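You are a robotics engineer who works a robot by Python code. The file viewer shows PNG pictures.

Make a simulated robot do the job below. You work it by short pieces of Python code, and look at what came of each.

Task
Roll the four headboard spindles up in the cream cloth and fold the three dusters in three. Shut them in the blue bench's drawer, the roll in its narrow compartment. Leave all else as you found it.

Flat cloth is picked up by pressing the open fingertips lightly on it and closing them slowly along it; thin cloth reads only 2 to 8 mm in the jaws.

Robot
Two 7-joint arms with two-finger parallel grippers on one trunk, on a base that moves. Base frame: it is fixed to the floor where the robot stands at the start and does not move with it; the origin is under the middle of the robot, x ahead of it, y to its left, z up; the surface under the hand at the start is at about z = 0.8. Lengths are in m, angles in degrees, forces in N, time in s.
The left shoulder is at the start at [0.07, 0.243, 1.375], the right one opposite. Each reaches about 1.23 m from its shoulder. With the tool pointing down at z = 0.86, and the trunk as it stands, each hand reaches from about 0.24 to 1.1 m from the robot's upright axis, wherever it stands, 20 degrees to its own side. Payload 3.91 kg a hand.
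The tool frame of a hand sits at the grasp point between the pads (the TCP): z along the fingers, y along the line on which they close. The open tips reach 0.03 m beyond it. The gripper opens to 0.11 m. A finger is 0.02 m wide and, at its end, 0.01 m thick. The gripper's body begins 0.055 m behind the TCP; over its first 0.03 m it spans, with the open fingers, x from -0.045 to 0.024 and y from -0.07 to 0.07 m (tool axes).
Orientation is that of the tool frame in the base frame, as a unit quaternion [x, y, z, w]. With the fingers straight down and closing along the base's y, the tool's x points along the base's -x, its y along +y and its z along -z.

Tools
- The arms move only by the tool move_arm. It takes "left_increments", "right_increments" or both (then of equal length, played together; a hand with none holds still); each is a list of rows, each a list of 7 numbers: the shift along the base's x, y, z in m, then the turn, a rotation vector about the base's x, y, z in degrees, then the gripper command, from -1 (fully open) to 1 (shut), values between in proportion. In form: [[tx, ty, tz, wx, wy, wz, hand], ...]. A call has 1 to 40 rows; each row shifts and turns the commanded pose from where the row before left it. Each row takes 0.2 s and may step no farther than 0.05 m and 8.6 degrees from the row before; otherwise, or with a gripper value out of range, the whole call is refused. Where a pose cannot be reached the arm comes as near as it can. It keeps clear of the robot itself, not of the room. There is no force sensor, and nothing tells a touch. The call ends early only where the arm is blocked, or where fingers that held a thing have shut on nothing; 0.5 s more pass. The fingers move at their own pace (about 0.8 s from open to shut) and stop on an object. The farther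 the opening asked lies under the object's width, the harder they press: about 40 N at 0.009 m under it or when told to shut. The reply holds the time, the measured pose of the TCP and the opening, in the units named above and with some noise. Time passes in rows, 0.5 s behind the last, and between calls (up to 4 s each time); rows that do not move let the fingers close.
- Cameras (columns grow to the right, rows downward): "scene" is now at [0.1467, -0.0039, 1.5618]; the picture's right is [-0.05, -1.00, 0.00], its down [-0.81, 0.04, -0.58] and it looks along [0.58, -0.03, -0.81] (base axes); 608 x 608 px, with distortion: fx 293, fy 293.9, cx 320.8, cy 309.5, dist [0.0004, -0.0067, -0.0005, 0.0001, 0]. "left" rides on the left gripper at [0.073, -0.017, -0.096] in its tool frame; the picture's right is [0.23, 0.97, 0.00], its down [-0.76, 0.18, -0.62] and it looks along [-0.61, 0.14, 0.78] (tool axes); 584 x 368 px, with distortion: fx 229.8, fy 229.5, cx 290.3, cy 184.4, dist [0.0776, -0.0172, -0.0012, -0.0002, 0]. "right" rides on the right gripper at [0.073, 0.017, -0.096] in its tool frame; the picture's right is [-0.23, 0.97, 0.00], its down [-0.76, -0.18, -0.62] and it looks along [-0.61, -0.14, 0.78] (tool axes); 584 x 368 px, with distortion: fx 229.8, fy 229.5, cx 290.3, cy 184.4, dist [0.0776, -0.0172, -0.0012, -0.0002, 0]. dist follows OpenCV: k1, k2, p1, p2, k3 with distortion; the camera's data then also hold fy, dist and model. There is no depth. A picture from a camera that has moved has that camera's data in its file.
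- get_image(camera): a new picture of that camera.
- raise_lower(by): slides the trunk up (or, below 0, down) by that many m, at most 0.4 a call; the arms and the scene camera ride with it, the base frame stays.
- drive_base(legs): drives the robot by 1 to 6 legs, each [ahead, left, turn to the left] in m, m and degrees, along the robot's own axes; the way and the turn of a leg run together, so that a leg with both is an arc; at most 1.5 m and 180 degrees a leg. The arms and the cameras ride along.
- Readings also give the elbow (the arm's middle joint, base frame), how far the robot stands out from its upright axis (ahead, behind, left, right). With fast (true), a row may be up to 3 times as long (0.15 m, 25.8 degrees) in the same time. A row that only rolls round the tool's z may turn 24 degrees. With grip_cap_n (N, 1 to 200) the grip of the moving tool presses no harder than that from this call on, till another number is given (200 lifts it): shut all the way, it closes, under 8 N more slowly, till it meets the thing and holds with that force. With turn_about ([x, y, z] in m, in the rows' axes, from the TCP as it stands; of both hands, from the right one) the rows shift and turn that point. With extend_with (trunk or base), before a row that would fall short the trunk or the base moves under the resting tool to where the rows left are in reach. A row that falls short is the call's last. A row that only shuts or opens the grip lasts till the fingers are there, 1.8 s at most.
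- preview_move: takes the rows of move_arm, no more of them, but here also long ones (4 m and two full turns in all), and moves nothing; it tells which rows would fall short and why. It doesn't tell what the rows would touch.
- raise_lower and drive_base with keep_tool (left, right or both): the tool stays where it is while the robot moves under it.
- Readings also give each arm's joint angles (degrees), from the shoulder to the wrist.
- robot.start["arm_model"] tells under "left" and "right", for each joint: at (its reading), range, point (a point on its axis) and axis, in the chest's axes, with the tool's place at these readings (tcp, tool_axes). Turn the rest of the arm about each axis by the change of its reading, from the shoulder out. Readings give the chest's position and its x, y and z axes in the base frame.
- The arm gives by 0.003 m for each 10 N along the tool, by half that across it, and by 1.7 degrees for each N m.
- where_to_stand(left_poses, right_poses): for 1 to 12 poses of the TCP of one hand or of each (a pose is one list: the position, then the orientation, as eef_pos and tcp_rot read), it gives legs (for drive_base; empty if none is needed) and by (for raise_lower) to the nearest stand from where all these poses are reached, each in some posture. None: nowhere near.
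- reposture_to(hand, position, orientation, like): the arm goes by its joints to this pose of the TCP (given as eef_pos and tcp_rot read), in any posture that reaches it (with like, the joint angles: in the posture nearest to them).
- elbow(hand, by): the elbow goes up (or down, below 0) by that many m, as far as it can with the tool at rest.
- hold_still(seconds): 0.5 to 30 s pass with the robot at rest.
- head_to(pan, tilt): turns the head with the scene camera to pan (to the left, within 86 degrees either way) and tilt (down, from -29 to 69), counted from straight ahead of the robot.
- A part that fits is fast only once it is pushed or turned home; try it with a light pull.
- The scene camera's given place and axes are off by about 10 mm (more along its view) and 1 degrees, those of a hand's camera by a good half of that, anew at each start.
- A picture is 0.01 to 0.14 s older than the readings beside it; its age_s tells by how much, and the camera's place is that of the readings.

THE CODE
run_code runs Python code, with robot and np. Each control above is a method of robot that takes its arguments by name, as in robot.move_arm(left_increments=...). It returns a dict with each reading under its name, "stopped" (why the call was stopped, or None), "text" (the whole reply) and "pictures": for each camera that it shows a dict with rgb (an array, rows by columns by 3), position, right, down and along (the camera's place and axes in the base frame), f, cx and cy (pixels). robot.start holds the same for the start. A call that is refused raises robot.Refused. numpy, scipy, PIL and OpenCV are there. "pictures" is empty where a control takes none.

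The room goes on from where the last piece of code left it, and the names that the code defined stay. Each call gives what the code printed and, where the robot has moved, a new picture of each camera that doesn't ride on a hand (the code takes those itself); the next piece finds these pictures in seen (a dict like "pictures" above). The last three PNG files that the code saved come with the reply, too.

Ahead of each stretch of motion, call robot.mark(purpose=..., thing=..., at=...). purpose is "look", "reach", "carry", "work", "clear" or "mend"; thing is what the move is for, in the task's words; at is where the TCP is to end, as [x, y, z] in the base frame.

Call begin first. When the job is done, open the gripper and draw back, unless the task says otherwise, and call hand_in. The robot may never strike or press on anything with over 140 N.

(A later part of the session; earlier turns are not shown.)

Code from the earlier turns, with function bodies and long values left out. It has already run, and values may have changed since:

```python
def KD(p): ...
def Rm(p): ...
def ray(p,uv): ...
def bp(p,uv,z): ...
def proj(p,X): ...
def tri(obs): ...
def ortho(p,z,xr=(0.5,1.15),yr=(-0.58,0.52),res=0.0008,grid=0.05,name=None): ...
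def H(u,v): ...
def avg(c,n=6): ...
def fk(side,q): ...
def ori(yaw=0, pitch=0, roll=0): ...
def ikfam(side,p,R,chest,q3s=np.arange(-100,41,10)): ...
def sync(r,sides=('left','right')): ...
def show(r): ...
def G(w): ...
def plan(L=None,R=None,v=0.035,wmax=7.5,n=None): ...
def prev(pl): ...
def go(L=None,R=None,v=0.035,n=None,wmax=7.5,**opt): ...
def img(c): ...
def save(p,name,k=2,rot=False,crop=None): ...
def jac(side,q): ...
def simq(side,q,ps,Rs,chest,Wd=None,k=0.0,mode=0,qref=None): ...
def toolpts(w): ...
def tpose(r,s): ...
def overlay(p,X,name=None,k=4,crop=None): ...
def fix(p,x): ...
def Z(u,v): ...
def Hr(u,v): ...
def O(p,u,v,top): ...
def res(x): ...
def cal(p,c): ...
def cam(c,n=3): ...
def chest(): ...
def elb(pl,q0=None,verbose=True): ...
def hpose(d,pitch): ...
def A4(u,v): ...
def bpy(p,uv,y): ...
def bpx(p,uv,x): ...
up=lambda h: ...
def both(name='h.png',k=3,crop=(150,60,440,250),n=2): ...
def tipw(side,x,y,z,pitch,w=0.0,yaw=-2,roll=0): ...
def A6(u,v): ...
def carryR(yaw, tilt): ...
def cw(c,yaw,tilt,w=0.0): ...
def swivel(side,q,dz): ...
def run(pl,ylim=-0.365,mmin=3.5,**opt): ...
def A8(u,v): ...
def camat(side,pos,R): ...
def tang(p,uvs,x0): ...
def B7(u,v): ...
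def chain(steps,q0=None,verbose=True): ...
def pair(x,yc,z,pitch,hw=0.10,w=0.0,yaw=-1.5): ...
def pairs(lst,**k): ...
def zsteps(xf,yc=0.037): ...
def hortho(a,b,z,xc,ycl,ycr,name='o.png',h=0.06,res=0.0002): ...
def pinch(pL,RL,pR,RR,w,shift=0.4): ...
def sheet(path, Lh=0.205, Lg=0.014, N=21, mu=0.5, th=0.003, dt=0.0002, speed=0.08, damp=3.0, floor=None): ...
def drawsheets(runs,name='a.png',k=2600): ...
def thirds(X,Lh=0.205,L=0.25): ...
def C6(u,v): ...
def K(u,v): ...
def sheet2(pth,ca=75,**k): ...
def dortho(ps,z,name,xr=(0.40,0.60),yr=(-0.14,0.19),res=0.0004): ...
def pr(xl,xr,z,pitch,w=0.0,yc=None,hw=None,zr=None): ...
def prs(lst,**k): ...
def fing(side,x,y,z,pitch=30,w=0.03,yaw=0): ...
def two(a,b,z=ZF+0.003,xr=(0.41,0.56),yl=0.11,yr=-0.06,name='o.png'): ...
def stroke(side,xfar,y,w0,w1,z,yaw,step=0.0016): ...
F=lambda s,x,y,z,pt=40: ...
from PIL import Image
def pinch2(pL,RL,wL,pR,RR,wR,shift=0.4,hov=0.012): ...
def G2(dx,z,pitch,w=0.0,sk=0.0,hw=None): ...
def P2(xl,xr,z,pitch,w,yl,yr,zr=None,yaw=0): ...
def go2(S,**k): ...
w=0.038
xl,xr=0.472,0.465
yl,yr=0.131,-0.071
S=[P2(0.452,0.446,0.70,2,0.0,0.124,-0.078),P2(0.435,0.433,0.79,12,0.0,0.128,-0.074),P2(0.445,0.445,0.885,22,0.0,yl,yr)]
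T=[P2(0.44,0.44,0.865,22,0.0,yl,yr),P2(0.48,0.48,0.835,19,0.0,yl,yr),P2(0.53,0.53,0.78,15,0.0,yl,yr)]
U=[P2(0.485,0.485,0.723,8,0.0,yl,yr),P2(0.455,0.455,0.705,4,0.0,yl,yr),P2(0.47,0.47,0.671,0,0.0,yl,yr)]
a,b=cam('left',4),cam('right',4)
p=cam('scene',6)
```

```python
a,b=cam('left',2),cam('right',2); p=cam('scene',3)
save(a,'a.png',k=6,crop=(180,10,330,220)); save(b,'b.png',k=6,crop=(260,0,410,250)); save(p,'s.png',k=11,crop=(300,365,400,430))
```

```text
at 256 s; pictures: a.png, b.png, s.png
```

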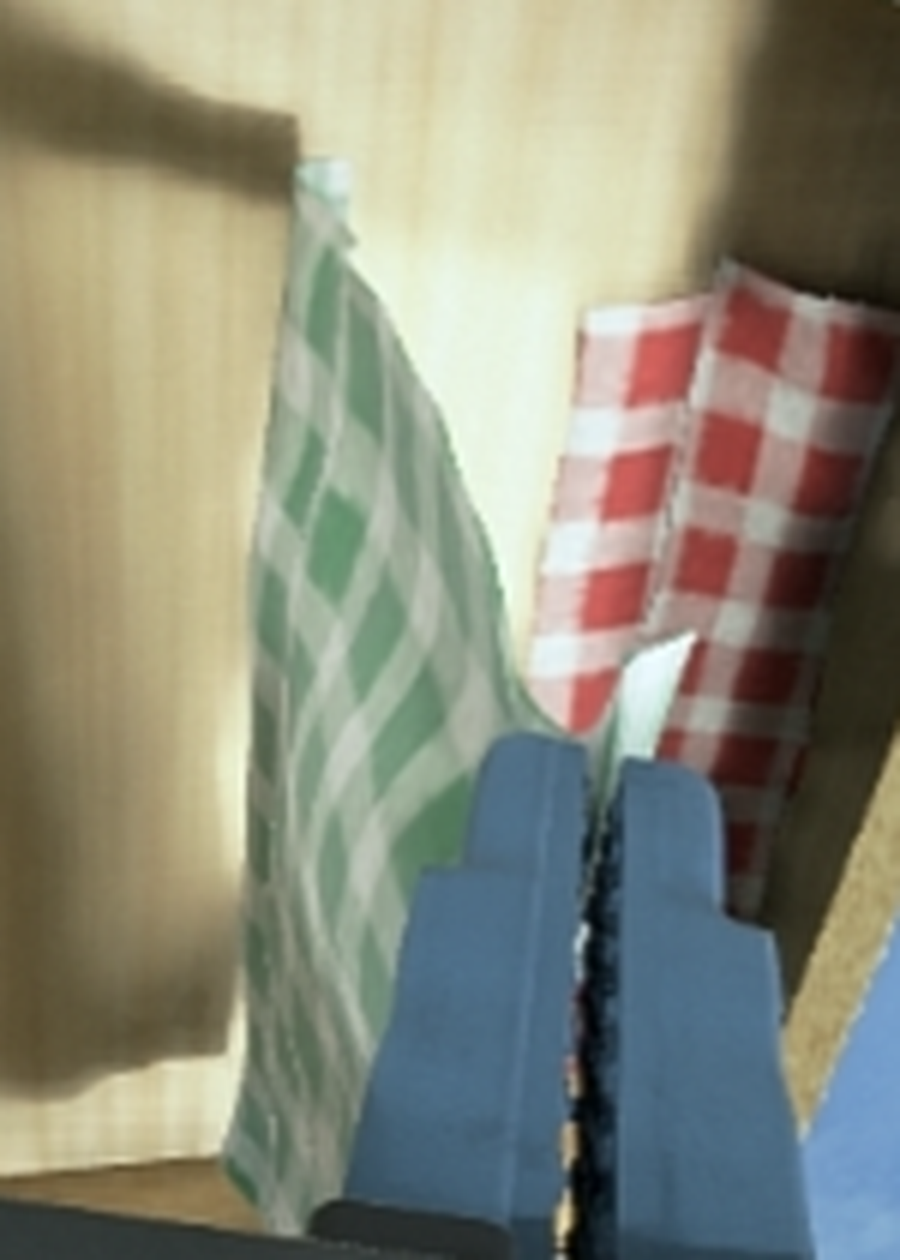

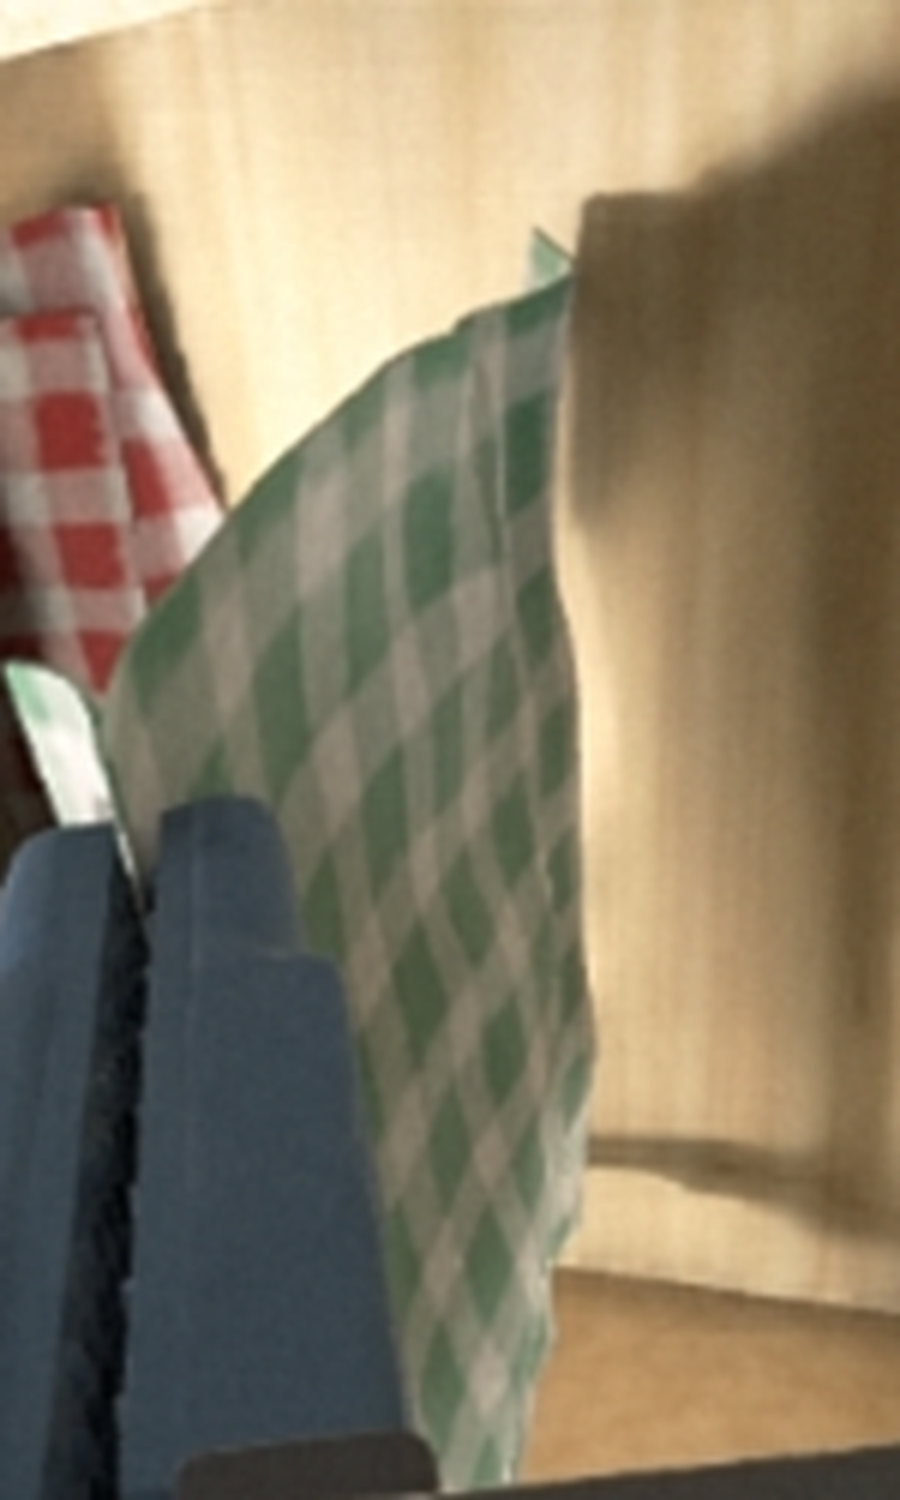

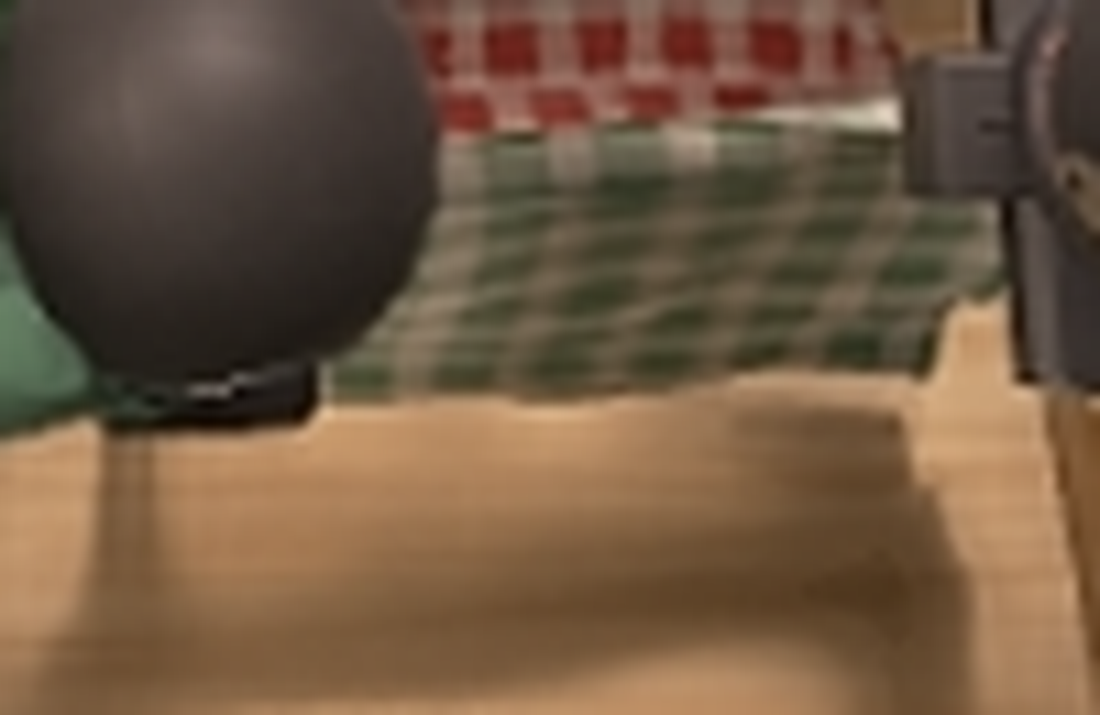

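```python
uvR=(260+575/6-0.5,270/6-0.5); uvRc=(260+535/6-0.5,228/6-0.5)
print(tri([(b,uvR),(p,(300+925/11-0.5,365+378/11-0.5))]))
for z in (0.67,0.68,0.69,0.70,0.71): print(z,'R crease',bp(b,uvR,z).round(3),'R corner',bp(b,uvRc,z).round(3),'L crease',bp(a,(180+297/6,10+172/6),z).round(3),'L corner',bp(a,(180+348/6,10+160/6),z).round(3),'scene mid',bp(p,(300+560/11,365+403/11),z).round(3), 'R mid',bp(b,(260+580/6,800/6),z).round(3))
a,b=cam('left',8),cam('right',8)
ia=Image.fromarray(a['rgb']).crop((210,22,260,72)).resize((750,750),Image.BICUBIC); ib=Image.fromarray(b['rgb']).crop((320,22,370,72)).resize((750,750),Image.BICUBIC)
Image.fromarray(np.hstack([ia,ib])).save('h.png')
```

```text
(array([ 0.44081287, -0.08481342,  0.71488266]), [0.0012556654936101987, 0.0012556654936104726])
0.67 R crease [[ 0.448 -0.077  0.67 ]] R corner [[ 0.455 -0.085  0.67 ]] L crease [[0.454 0.149 0.67 ]] L corner [[0.464 0.152 0.67 ]] scene mid [[0.452 0.016 0.67 ]] R mid [[0.45  0.036 0.67 ]]
0.68 R crease [[ 0.446 -0.079  0.68 ]] R corner [[ 0.453 -0.087  0.68 ]] L crease [[0.452 0.15  0.68 ]] L corner [[0.462 0.154 0.68 ]] scene mid [[0.449 0.017 0.68 ]] R mid [[0.448 0.03  0.68 ]]
0.69 R crease [[ 0.444 -0.081  0.69 ]] R corner [[ 0.451 -0.088  0.69 ]] L crease [[0.45  0.152 0.69 ]] L corner [[0.46  0.156 0.69 ]] scene mid [[0.446 0.019 0.69 ]] R mid [[0.446 0.025 0.69 ]]
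0.7 R crease [[ 0.442 -0.082  0.7  ]] R corner [[ 0.449 -0.09   0.7  ]] L crease [[0.449 0.154 0.7  ]] L corner [[0.458 0.157 0.7  ]] scene mid [[0.443 0.02  0.7  ]] R mid [[0.444 0.019 0.7  ]]
0.71 R crease [[ 0.441 -0.084  0.71 ]] R corner [[ 0.447 -0.091  0.71 ]] L crease [[0.447 0.155 0.71 ]] L corner [[0.455 0.159 0.71 ]] scene mid [[0.439 0.021 0.71 ]] R mid [[0.442 0.014 0.71 ]]
at 256 s; pictures: h.png
```

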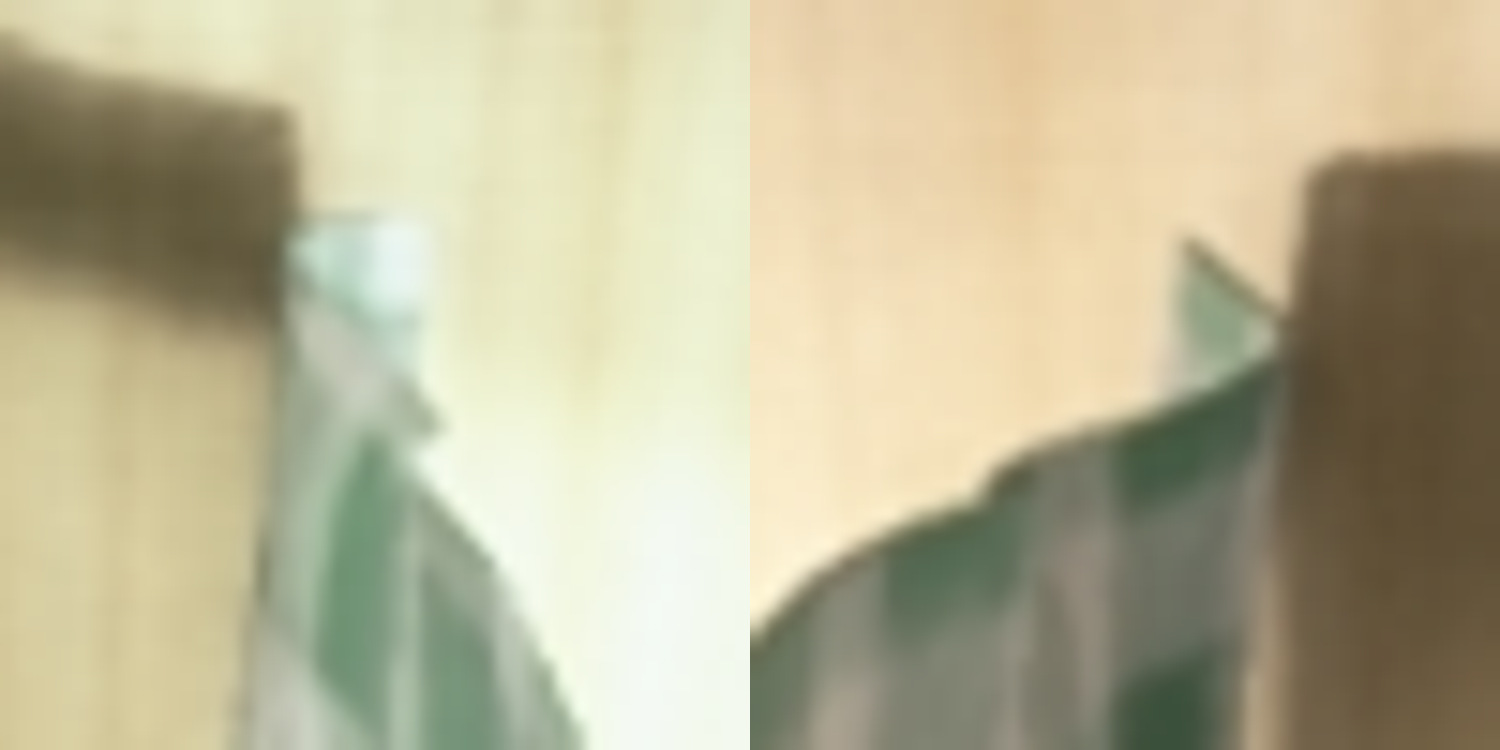

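```python
S=[P2(0.402,0.402,0.882,17,0.0,yl,yr),P2(0.410,0.410,0.871,17,0.0,yl,yr),P2(0.446,0.446,0.862,17,0.0,yl,yr),P2(0.474,0.474,0.842,16,0.0,yl,yr)]
robot.mark(purpose='work',thing='green duster',at=S[-1][0][0].tolist())
r=go2(S,n=[4,2,3,2])
a,b=cam('left',2),cam('right',2); p=cam('scene',3)
save(a,'a.png',k=5,crop=(150,10,330,220)); save(b,'b.png',k=5,crop=(260,0,440,250)); save(p,'s.png',k=10,crop=(300,360,400,435))
```

```text
left elbow y min/max 0.610 0.617 zmin 1.003 end q [ 23.  29. -71. 119.  16. -94. -16.] margin [ 87.  52.  73.  15. 148.  14. 156.]
right elbow y min/max -0.343 -0.323 zmin 0.966 end q [-13.  25. -21. 127.  10. -90. -59.] margin [ 45.  48. 126.   8. 154.  23. 113.]
t 258.6 stopped None base [0.0027, 0.1404, 0.2] chest [0.0078, 0.1401, 1.4542]
  left [0.4665 0.1301 0.8707] err mm [ 0.8 -0.9 -0.1] deg [-0.1 -0.  -0.2] w 0.0024 elbow [0.277, 0.612, 1.009] q [23.7, 28.6, -72.0, 120.6, 15.7, -94.9, -15.2]
  right [ 0.4661 -0.0701  0.8709] err mm [0.4 0.9 0.1] deg [-0.   0.1  0. ] w 0.0024 elbow [-0.014, -0.323, 0.968] q [-13.9, 25.6, -20.7, 128.1, 9.8, -90.5, -58.8]
at 259 s; pictures: scene, a.png, b.png, s.png
```

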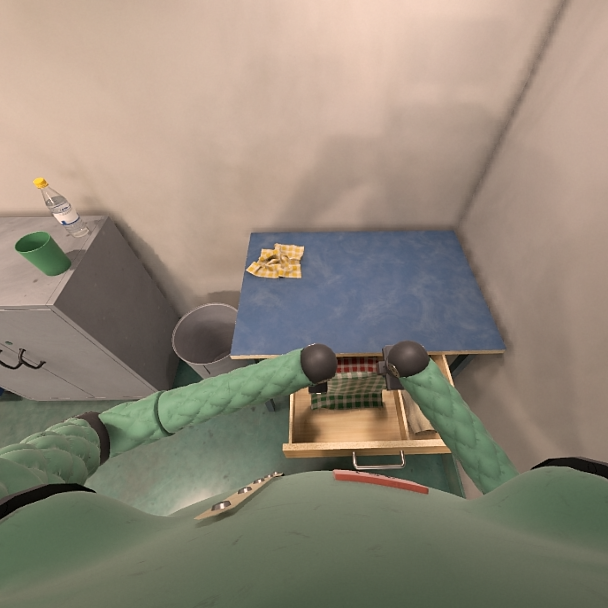

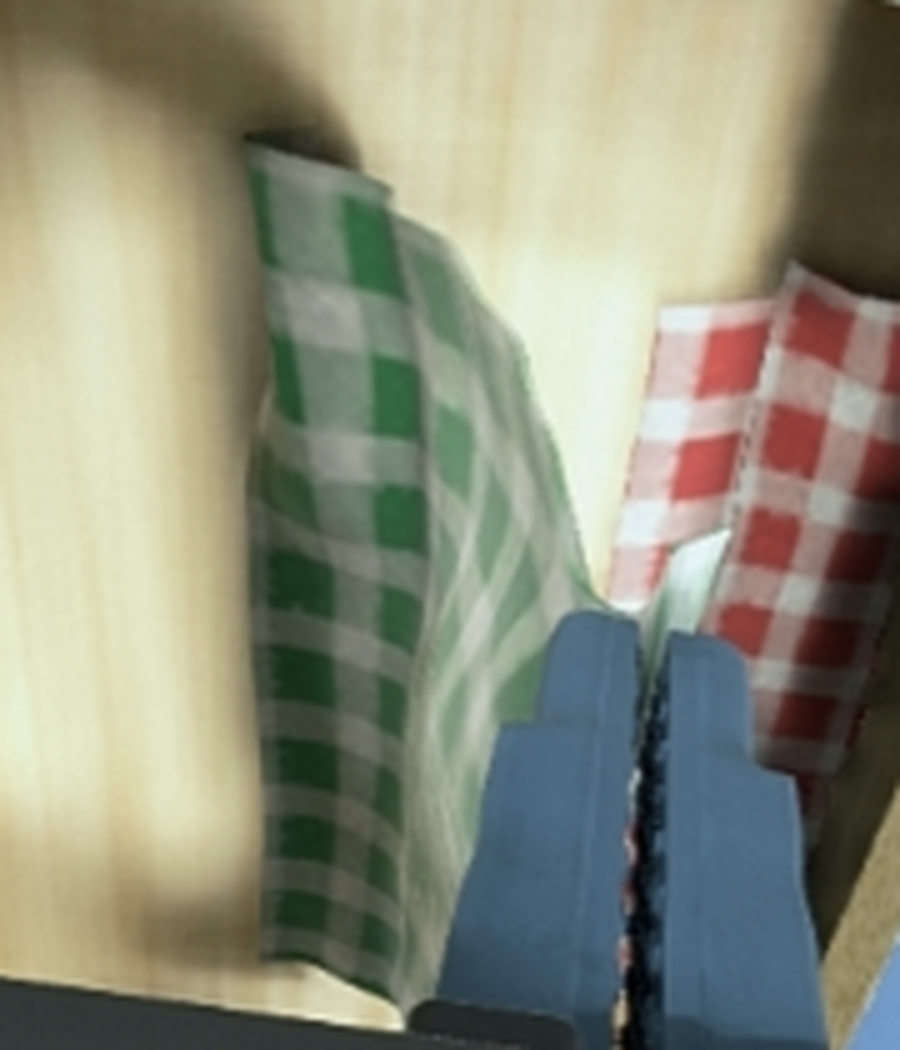

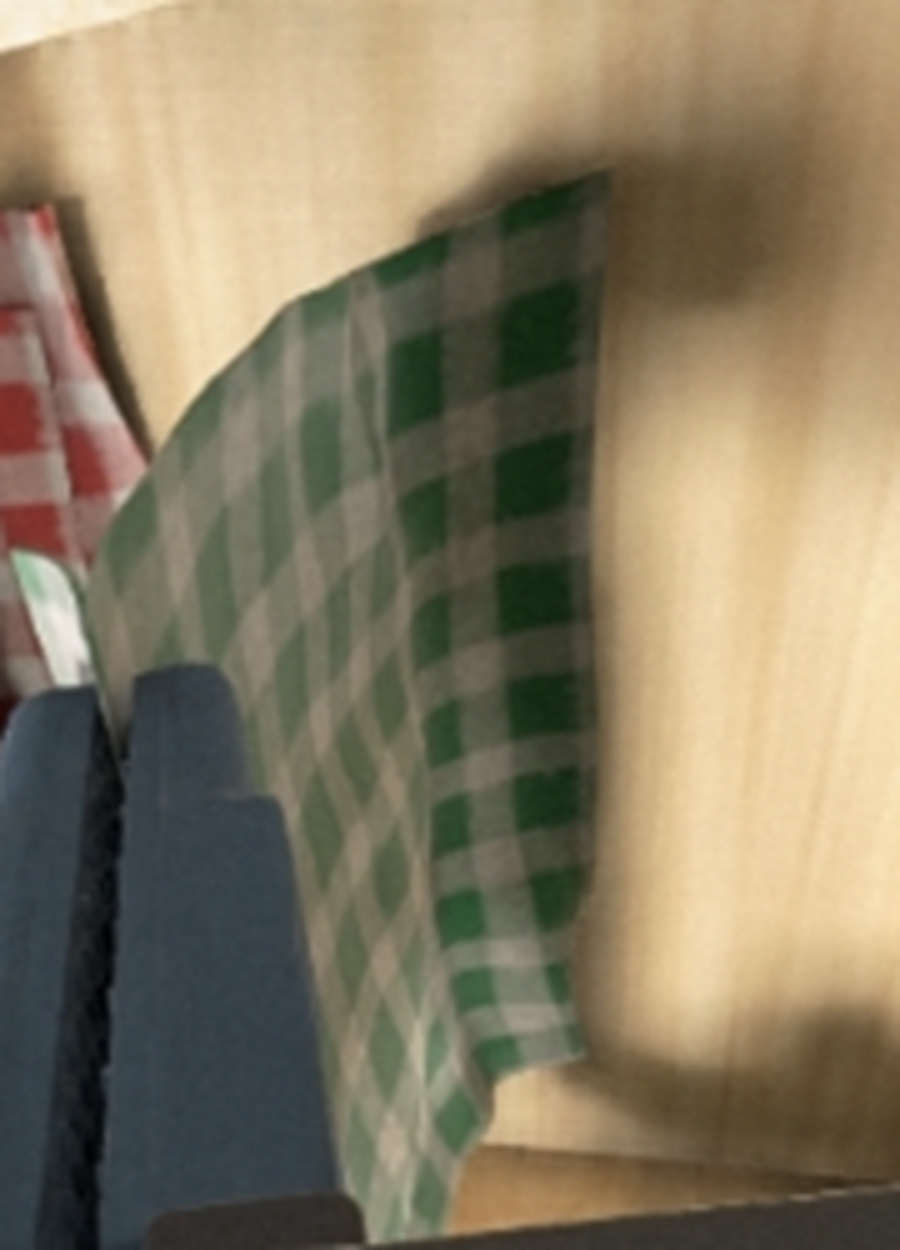

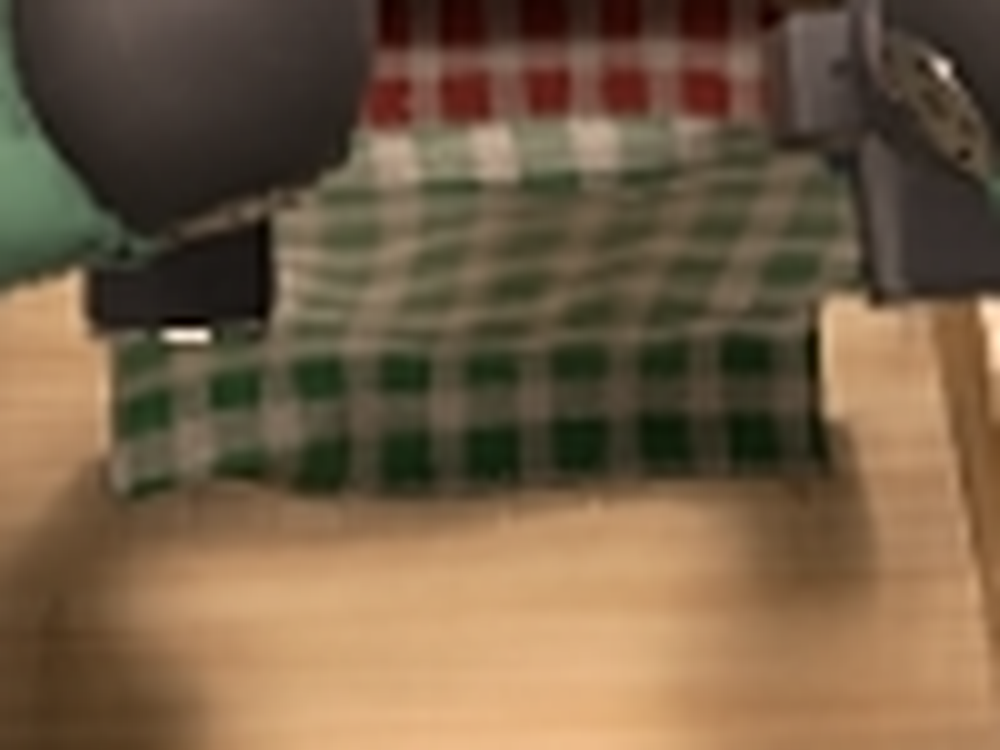

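```python
a,b=cam('left',6),cam('right',6); p=cam('scene',6)
two(a,b,z=0.672,xr=(0.38,0.54),yl=0.115,yr=-0.05)
dortho([a,b,p],0.672,'d.png',xr=(0.39,0.50),yr=(-0.12,0.18),res=0.0003)
save(a,'a.png',k=14,crop=(185,25,255,115))
```

```text
at 259 s; pictures: o.png, d.png, a.png
```

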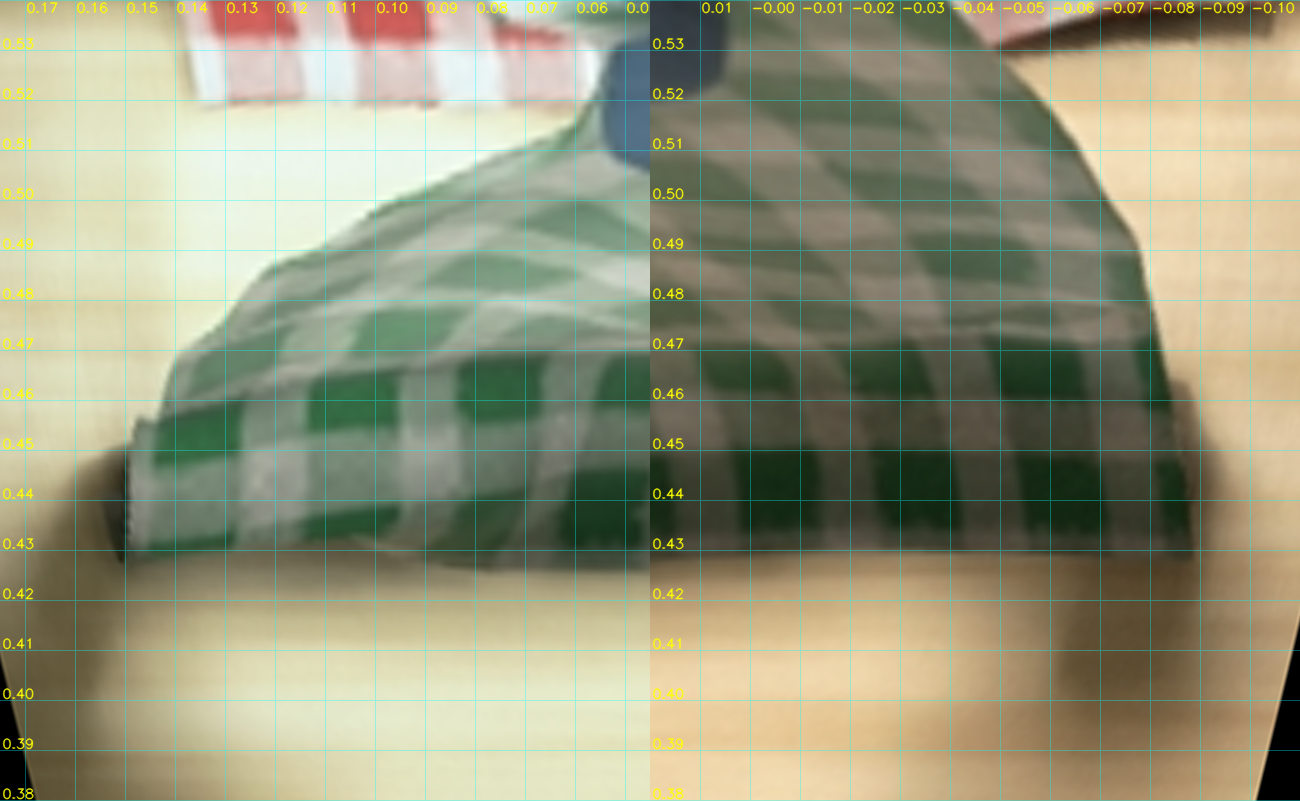

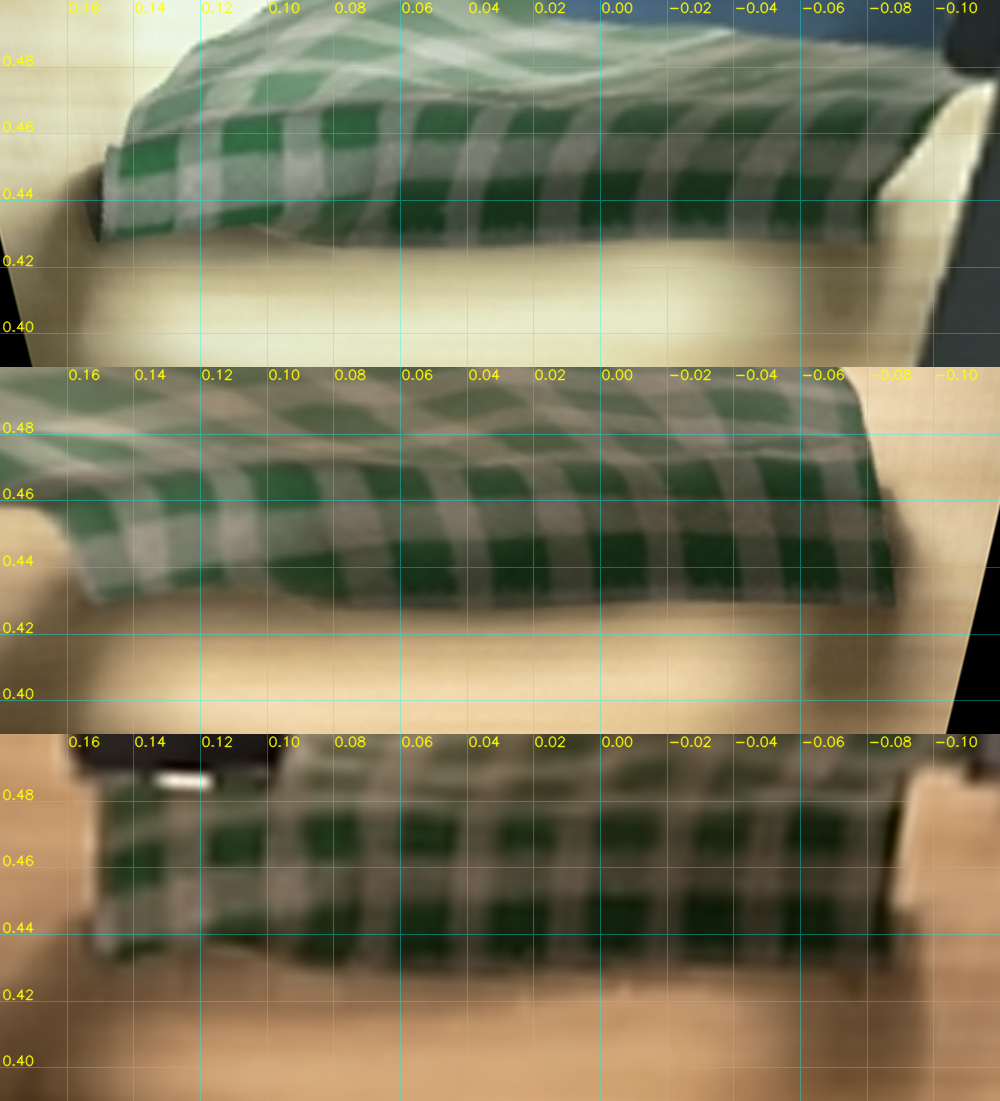

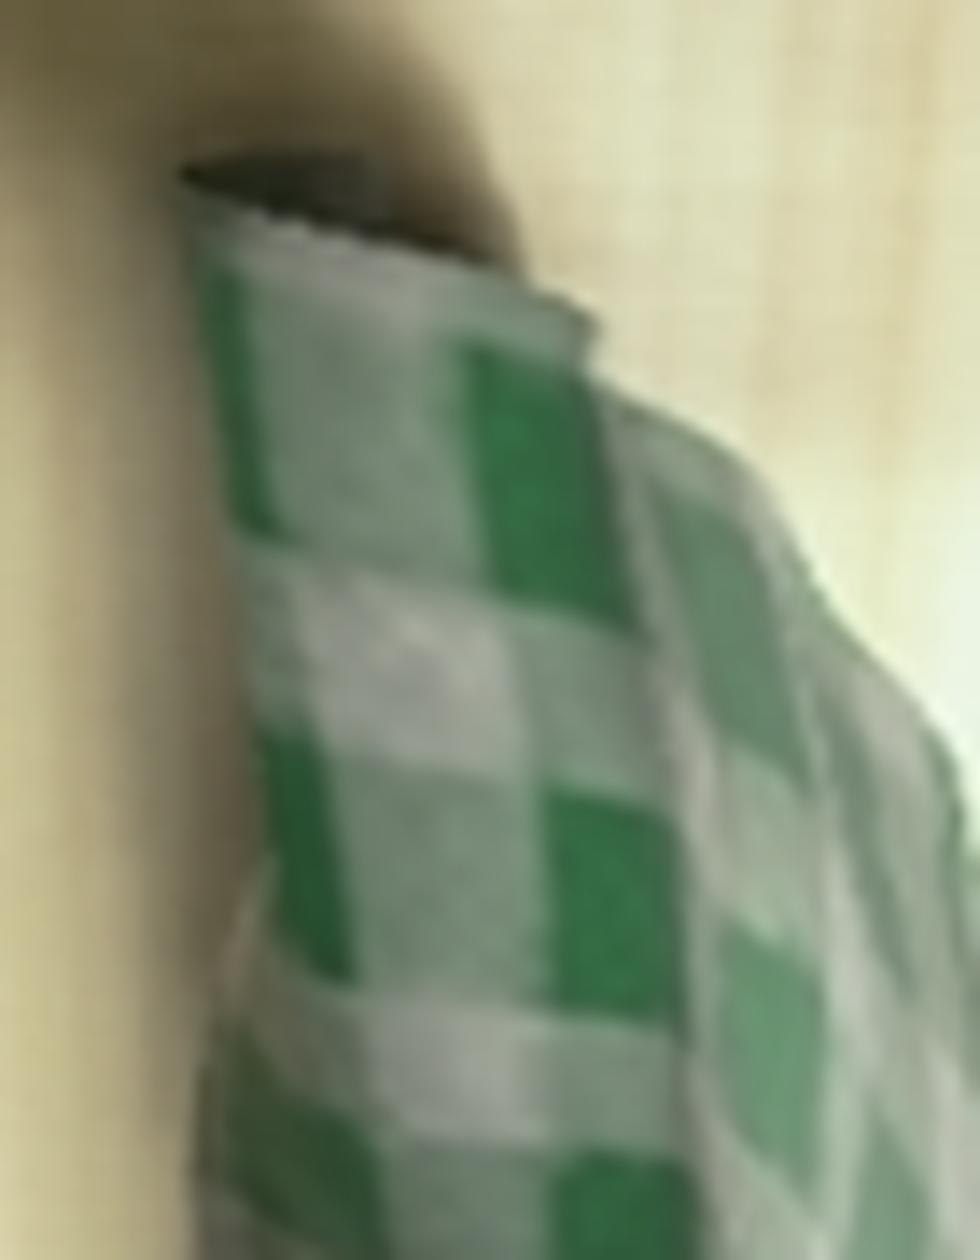

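```python
S=[P2(0.490,0.478,0.860,16,0.0,yl,yr,zr=0.840)]
robot.mark(purpose='work',thing='green duster',at=S[-1][0][0].tolist())
r=go2(S,n=[2])
a,b=cam('left',2),cam('right',2); p=cam('scene',3)
dortho([a,b,p],0.672,'d.png',xr=(0.39,0.50),yr=(-0.12,0.18),res=0.0003)
save(a,'a.png',k=8,crop=(175,20,295,160))
```

```text
left elbow y min/max 0.608 0.609 zmin 1.014 end q [ 25.  28. -70. 120.  18. -96. -16.] margin [ 90.  51.  76.  24. 146.  19. 156.]
right elbow y min/max -0.321 -0.321 zmin 0.965 end q [-13.  25. -21. 126.  10. -90. -59.] margin [ 53.  48. 126.  17. 154.  25. 113.]
t 260.0 stopped None base [0.0027, 0.1404, 0.2] chest [0.0073, 0.1401, 1.4542]
  left [0.4824 0.1306 0.8889] err mm [ 0.7 -0.4  0.1] deg [-0.  -0.  -0.3] w 0.0024 elbow [0.289, 0.61, 1.014] q [25.1, 28.3, -70.7, 120.9, 17.6, -96.2, -16.1]
  right [ 0.4702 -0.0705  0.869 ] err mm [0.5 0.5 0.2] deg [-0.   0.1  0. ] w 0.0024 elbow [-0.011, -0.322, 0.967] q [-13.5, 25.5, -20.7, 127.5, 10.0, -90.3, -58.9]
at 261 s; pictures: scene, d.png, a.png
```

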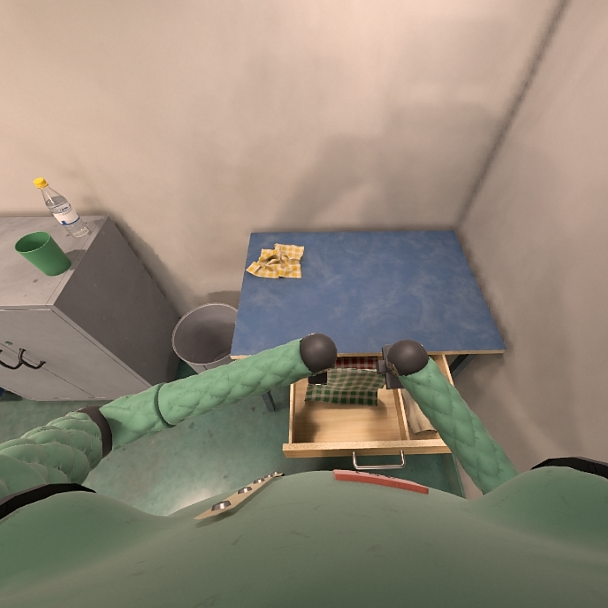

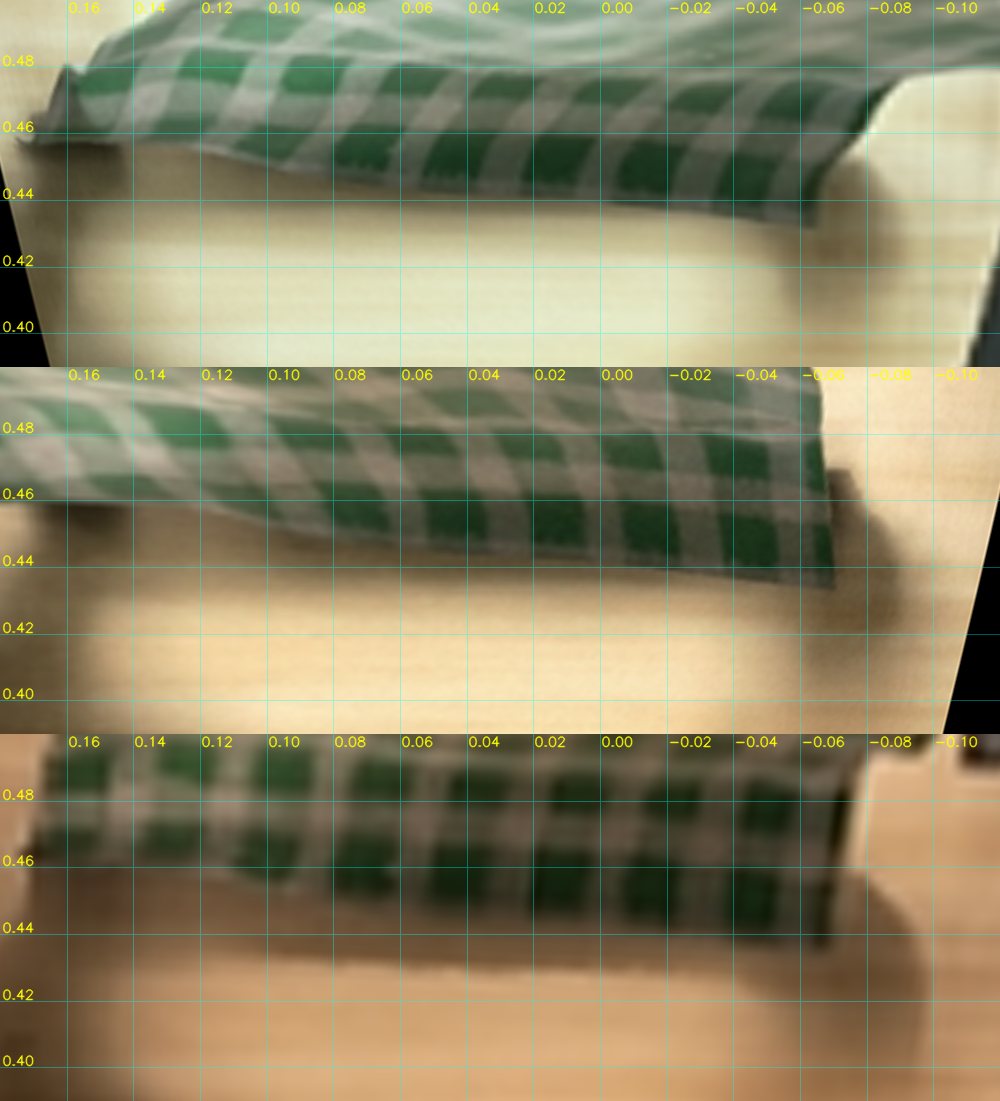

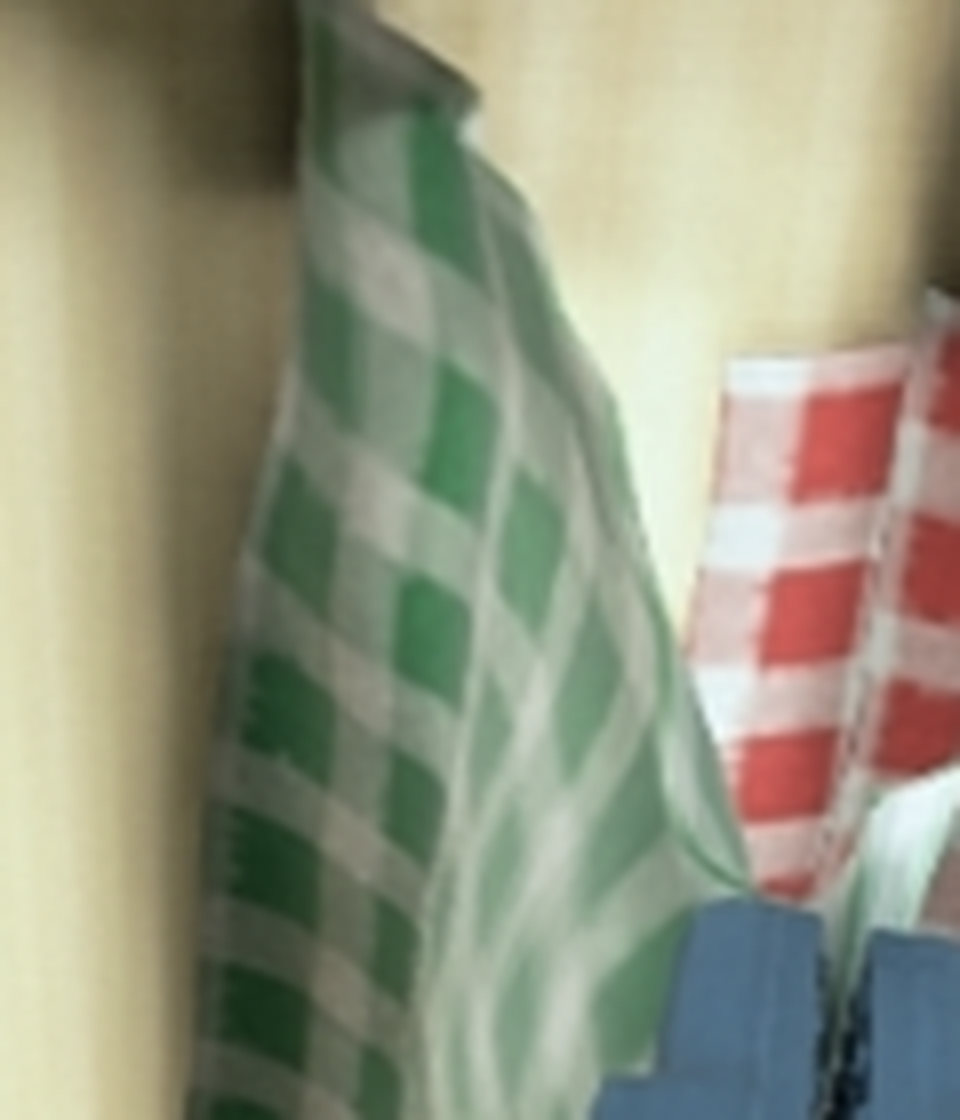

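```python
S=[P2(0.465,0.462,0.880,16,0.0,yl,yr),P2(0.378,0.378,0.880,15,0.0,yl,yr),P2(0.385,0.385,0.868,15,0.0,yl,yr),P2(0.445,0.445,0.861,16,0.0,yl,yr,zr=0.860),P2(0.472,0.472,0.848,16,0.0,yl,yr)]
robot.mark(purpose='work',thing='green duster',at=S[-1][0][0].tolist())
r=go2(S,n=[2,6,2,5,2])
a,b=cam('left',2),cam('right',2); p=cam('scene',3)
dortho([a,b,p],0.672,'d.png',xr=(0.39,0.50),yr=(-0.12,0.18),res=0.0003)
save(a,'a.png',k=8,crop=(175,10,295,150))
```

```text
left elbow y min/max 0.609 0.618 zmin 1.000 end q [ 24.  29. -72. 120.  17. -95. -15.] margin [ 86.  51.  72.  14. 146.  13. 156.]
right elbow y min/max -0.345 -0.323 zmin 0.966 end q [-13.  25. -21. 128.  10. -91. -59.] margin [ 43.  48. 126.   6. 153.  20. 113.]
t 264.4 stopped None base [0.0027, 0.1404, 0.2] chest [0.0074, 0.1402, 1.4548]
  left [0.4649 0.1303 0.8766] err mm [ 1.2 -0.7 -0.2] deg [-0.3  0.2 -0.3] w 0.0024 elbow [0.276, 0.612, 1.009] q [23.5, 28.6, -71.6, 121.2, 16.0, -95.3, -15.4]
  right [ 0.4647 -0.0702  0.8771] err mm [1.  0.8 0.3] deg [ 0.2 -0.   0.1] w 0.0024 elbow [-0.013, -0.325, 0.969] q [-13.8, 25.9, -20.7, 128.7, 10.2, -90.9, -58.5]
at 265 s; pictures: scene, d.png, a.png
```

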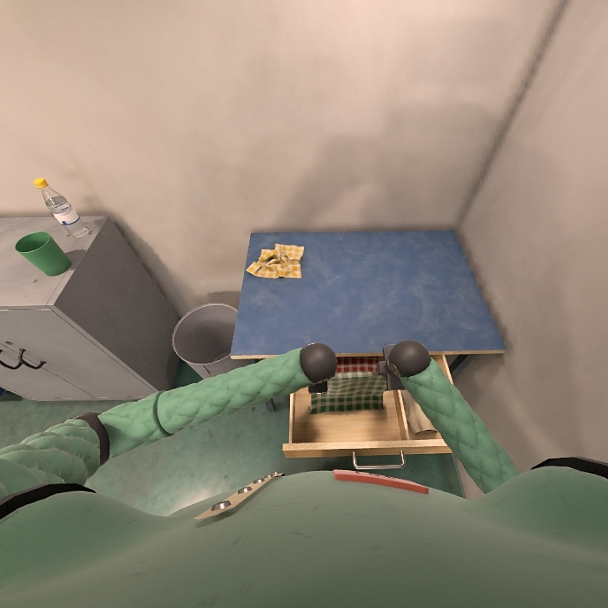

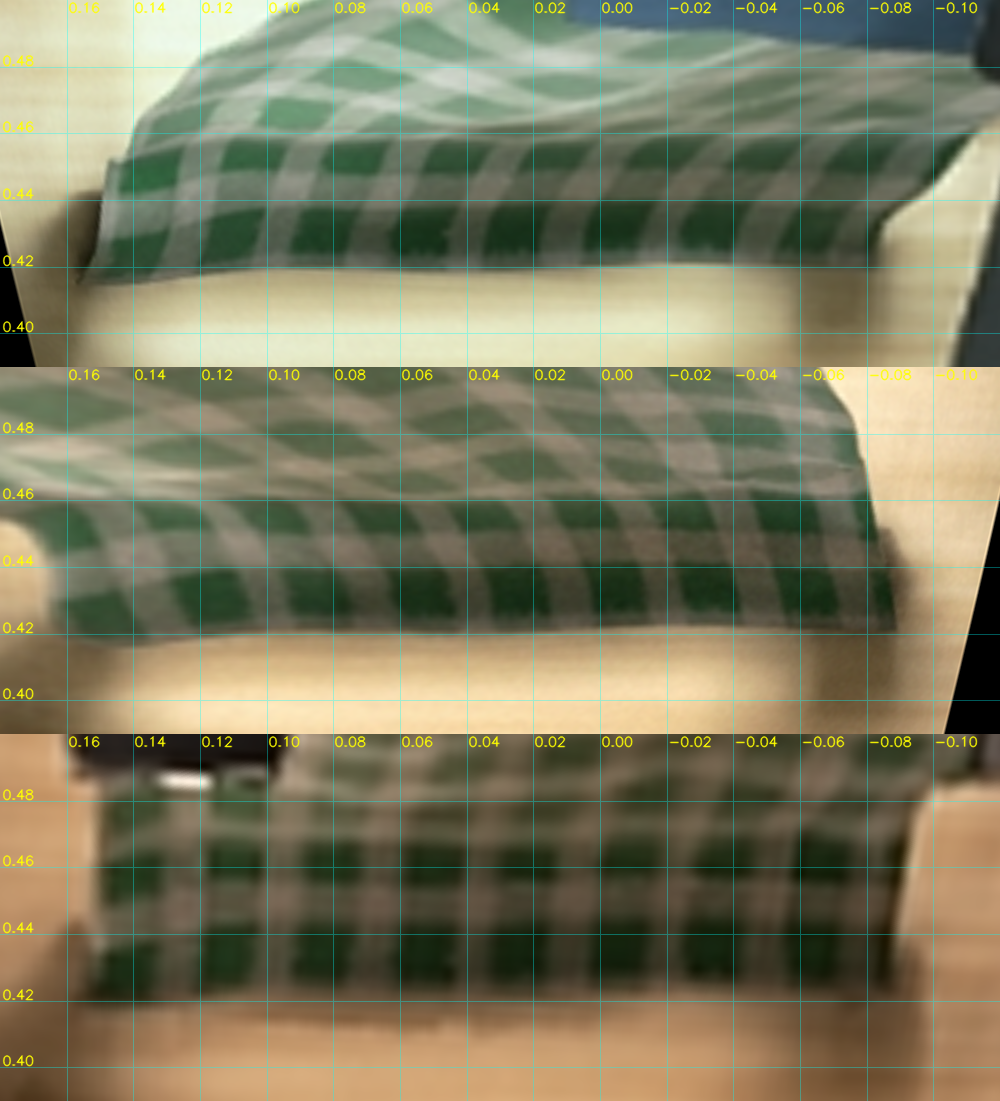

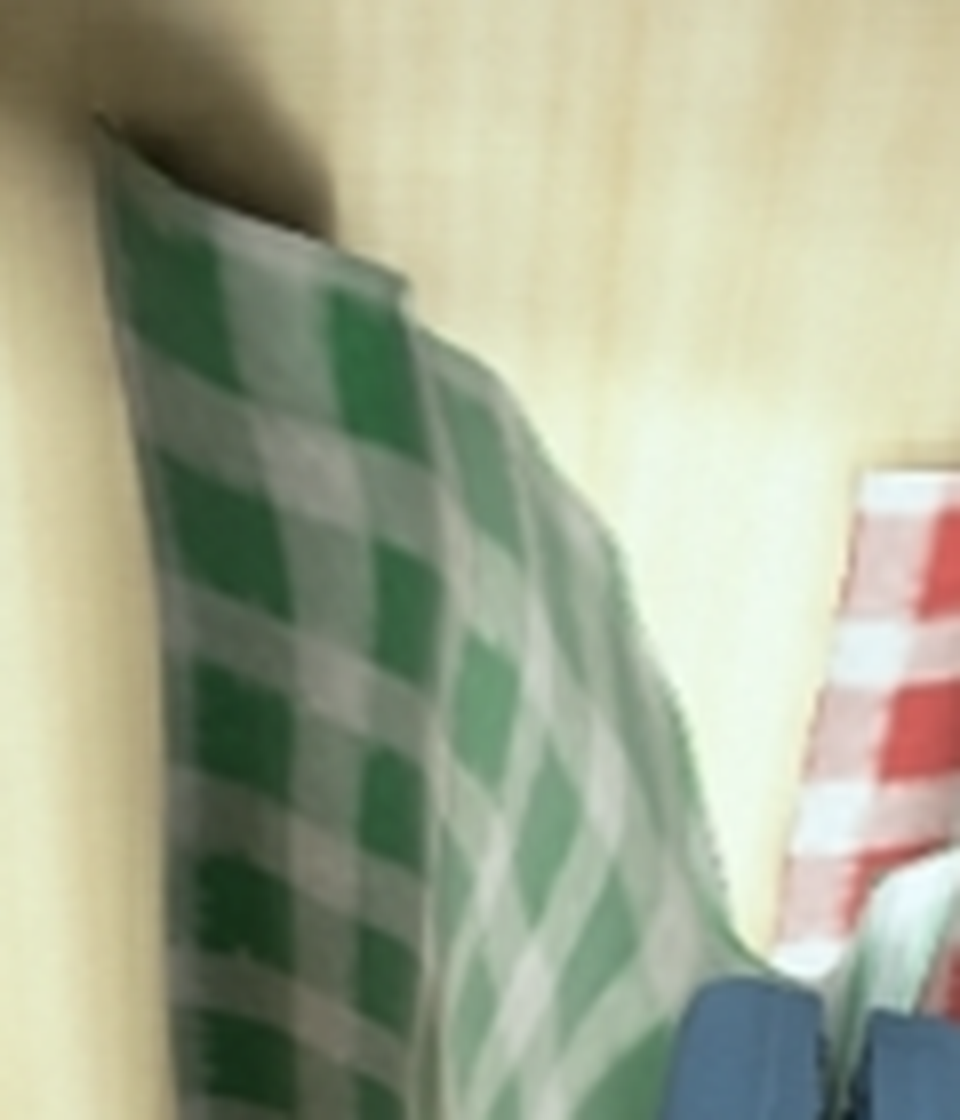

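```python
S=[P2(0.497,0.497,0.826,15,0.0,yl,yr),P2(0.517,0.517,0.795,14,0.0,yl,yr)]
robot.mark(purpose='work',thing='green duster',at=S[-1][0][0].tolist())
r=go2(S,v=0.016)
a,b=both('h.png',k=2.2,crop=(110,0,480,300),n=3)
p=cam('scene',3); save(p,'s.png',k=9,crop=(295,355,405,440))
two(a,b,z=0.672,xr=(0.39,0.55),yl=0.115,yr=-0.05)
```

```text
left elbow y min/max 0.599 0.609 zmin 1.011 end q [ 24.  27. -70. 111.  19. -89. -19.] margin [ 90.  50.  76.  25. 145.  21. 153.]
right elbow y min/max -0.322 -0.308 zmin 0.956 end q [ -9.  24. -22. 118.  12. -88. -61.] margin [ 54.  47. 125.  18. 152.  24. 111.]
t 266.5 stopped None base [0.0027, 0.1404, 0.2] chest [0.0077, 0.1401, 1.4545]
  left [0.5106 0.1301 0.824 ] err mm [ 0.9 -0.9 -0.1] deg [ 0.   0.  -0.3] w 0.0024 elbow [0.286, 0.601, 1.008] q [24.5, 27.3, -70.6, 112.2, 18.5, -89.3, -18.6]
  right [ 0.5095 -0.0709  0.8245] err mm [-0.2  0.1  0.4] deg [ 0.1 -0.2  0.1] w 0.0024 elbow [0.022, -0.31, 0.957] q [-9.6, 24.2, -21.6, 119.5, 11.3, -87.8, -60.4]
at 267 s; pictures: scene, h.png, s.png, o.png
```

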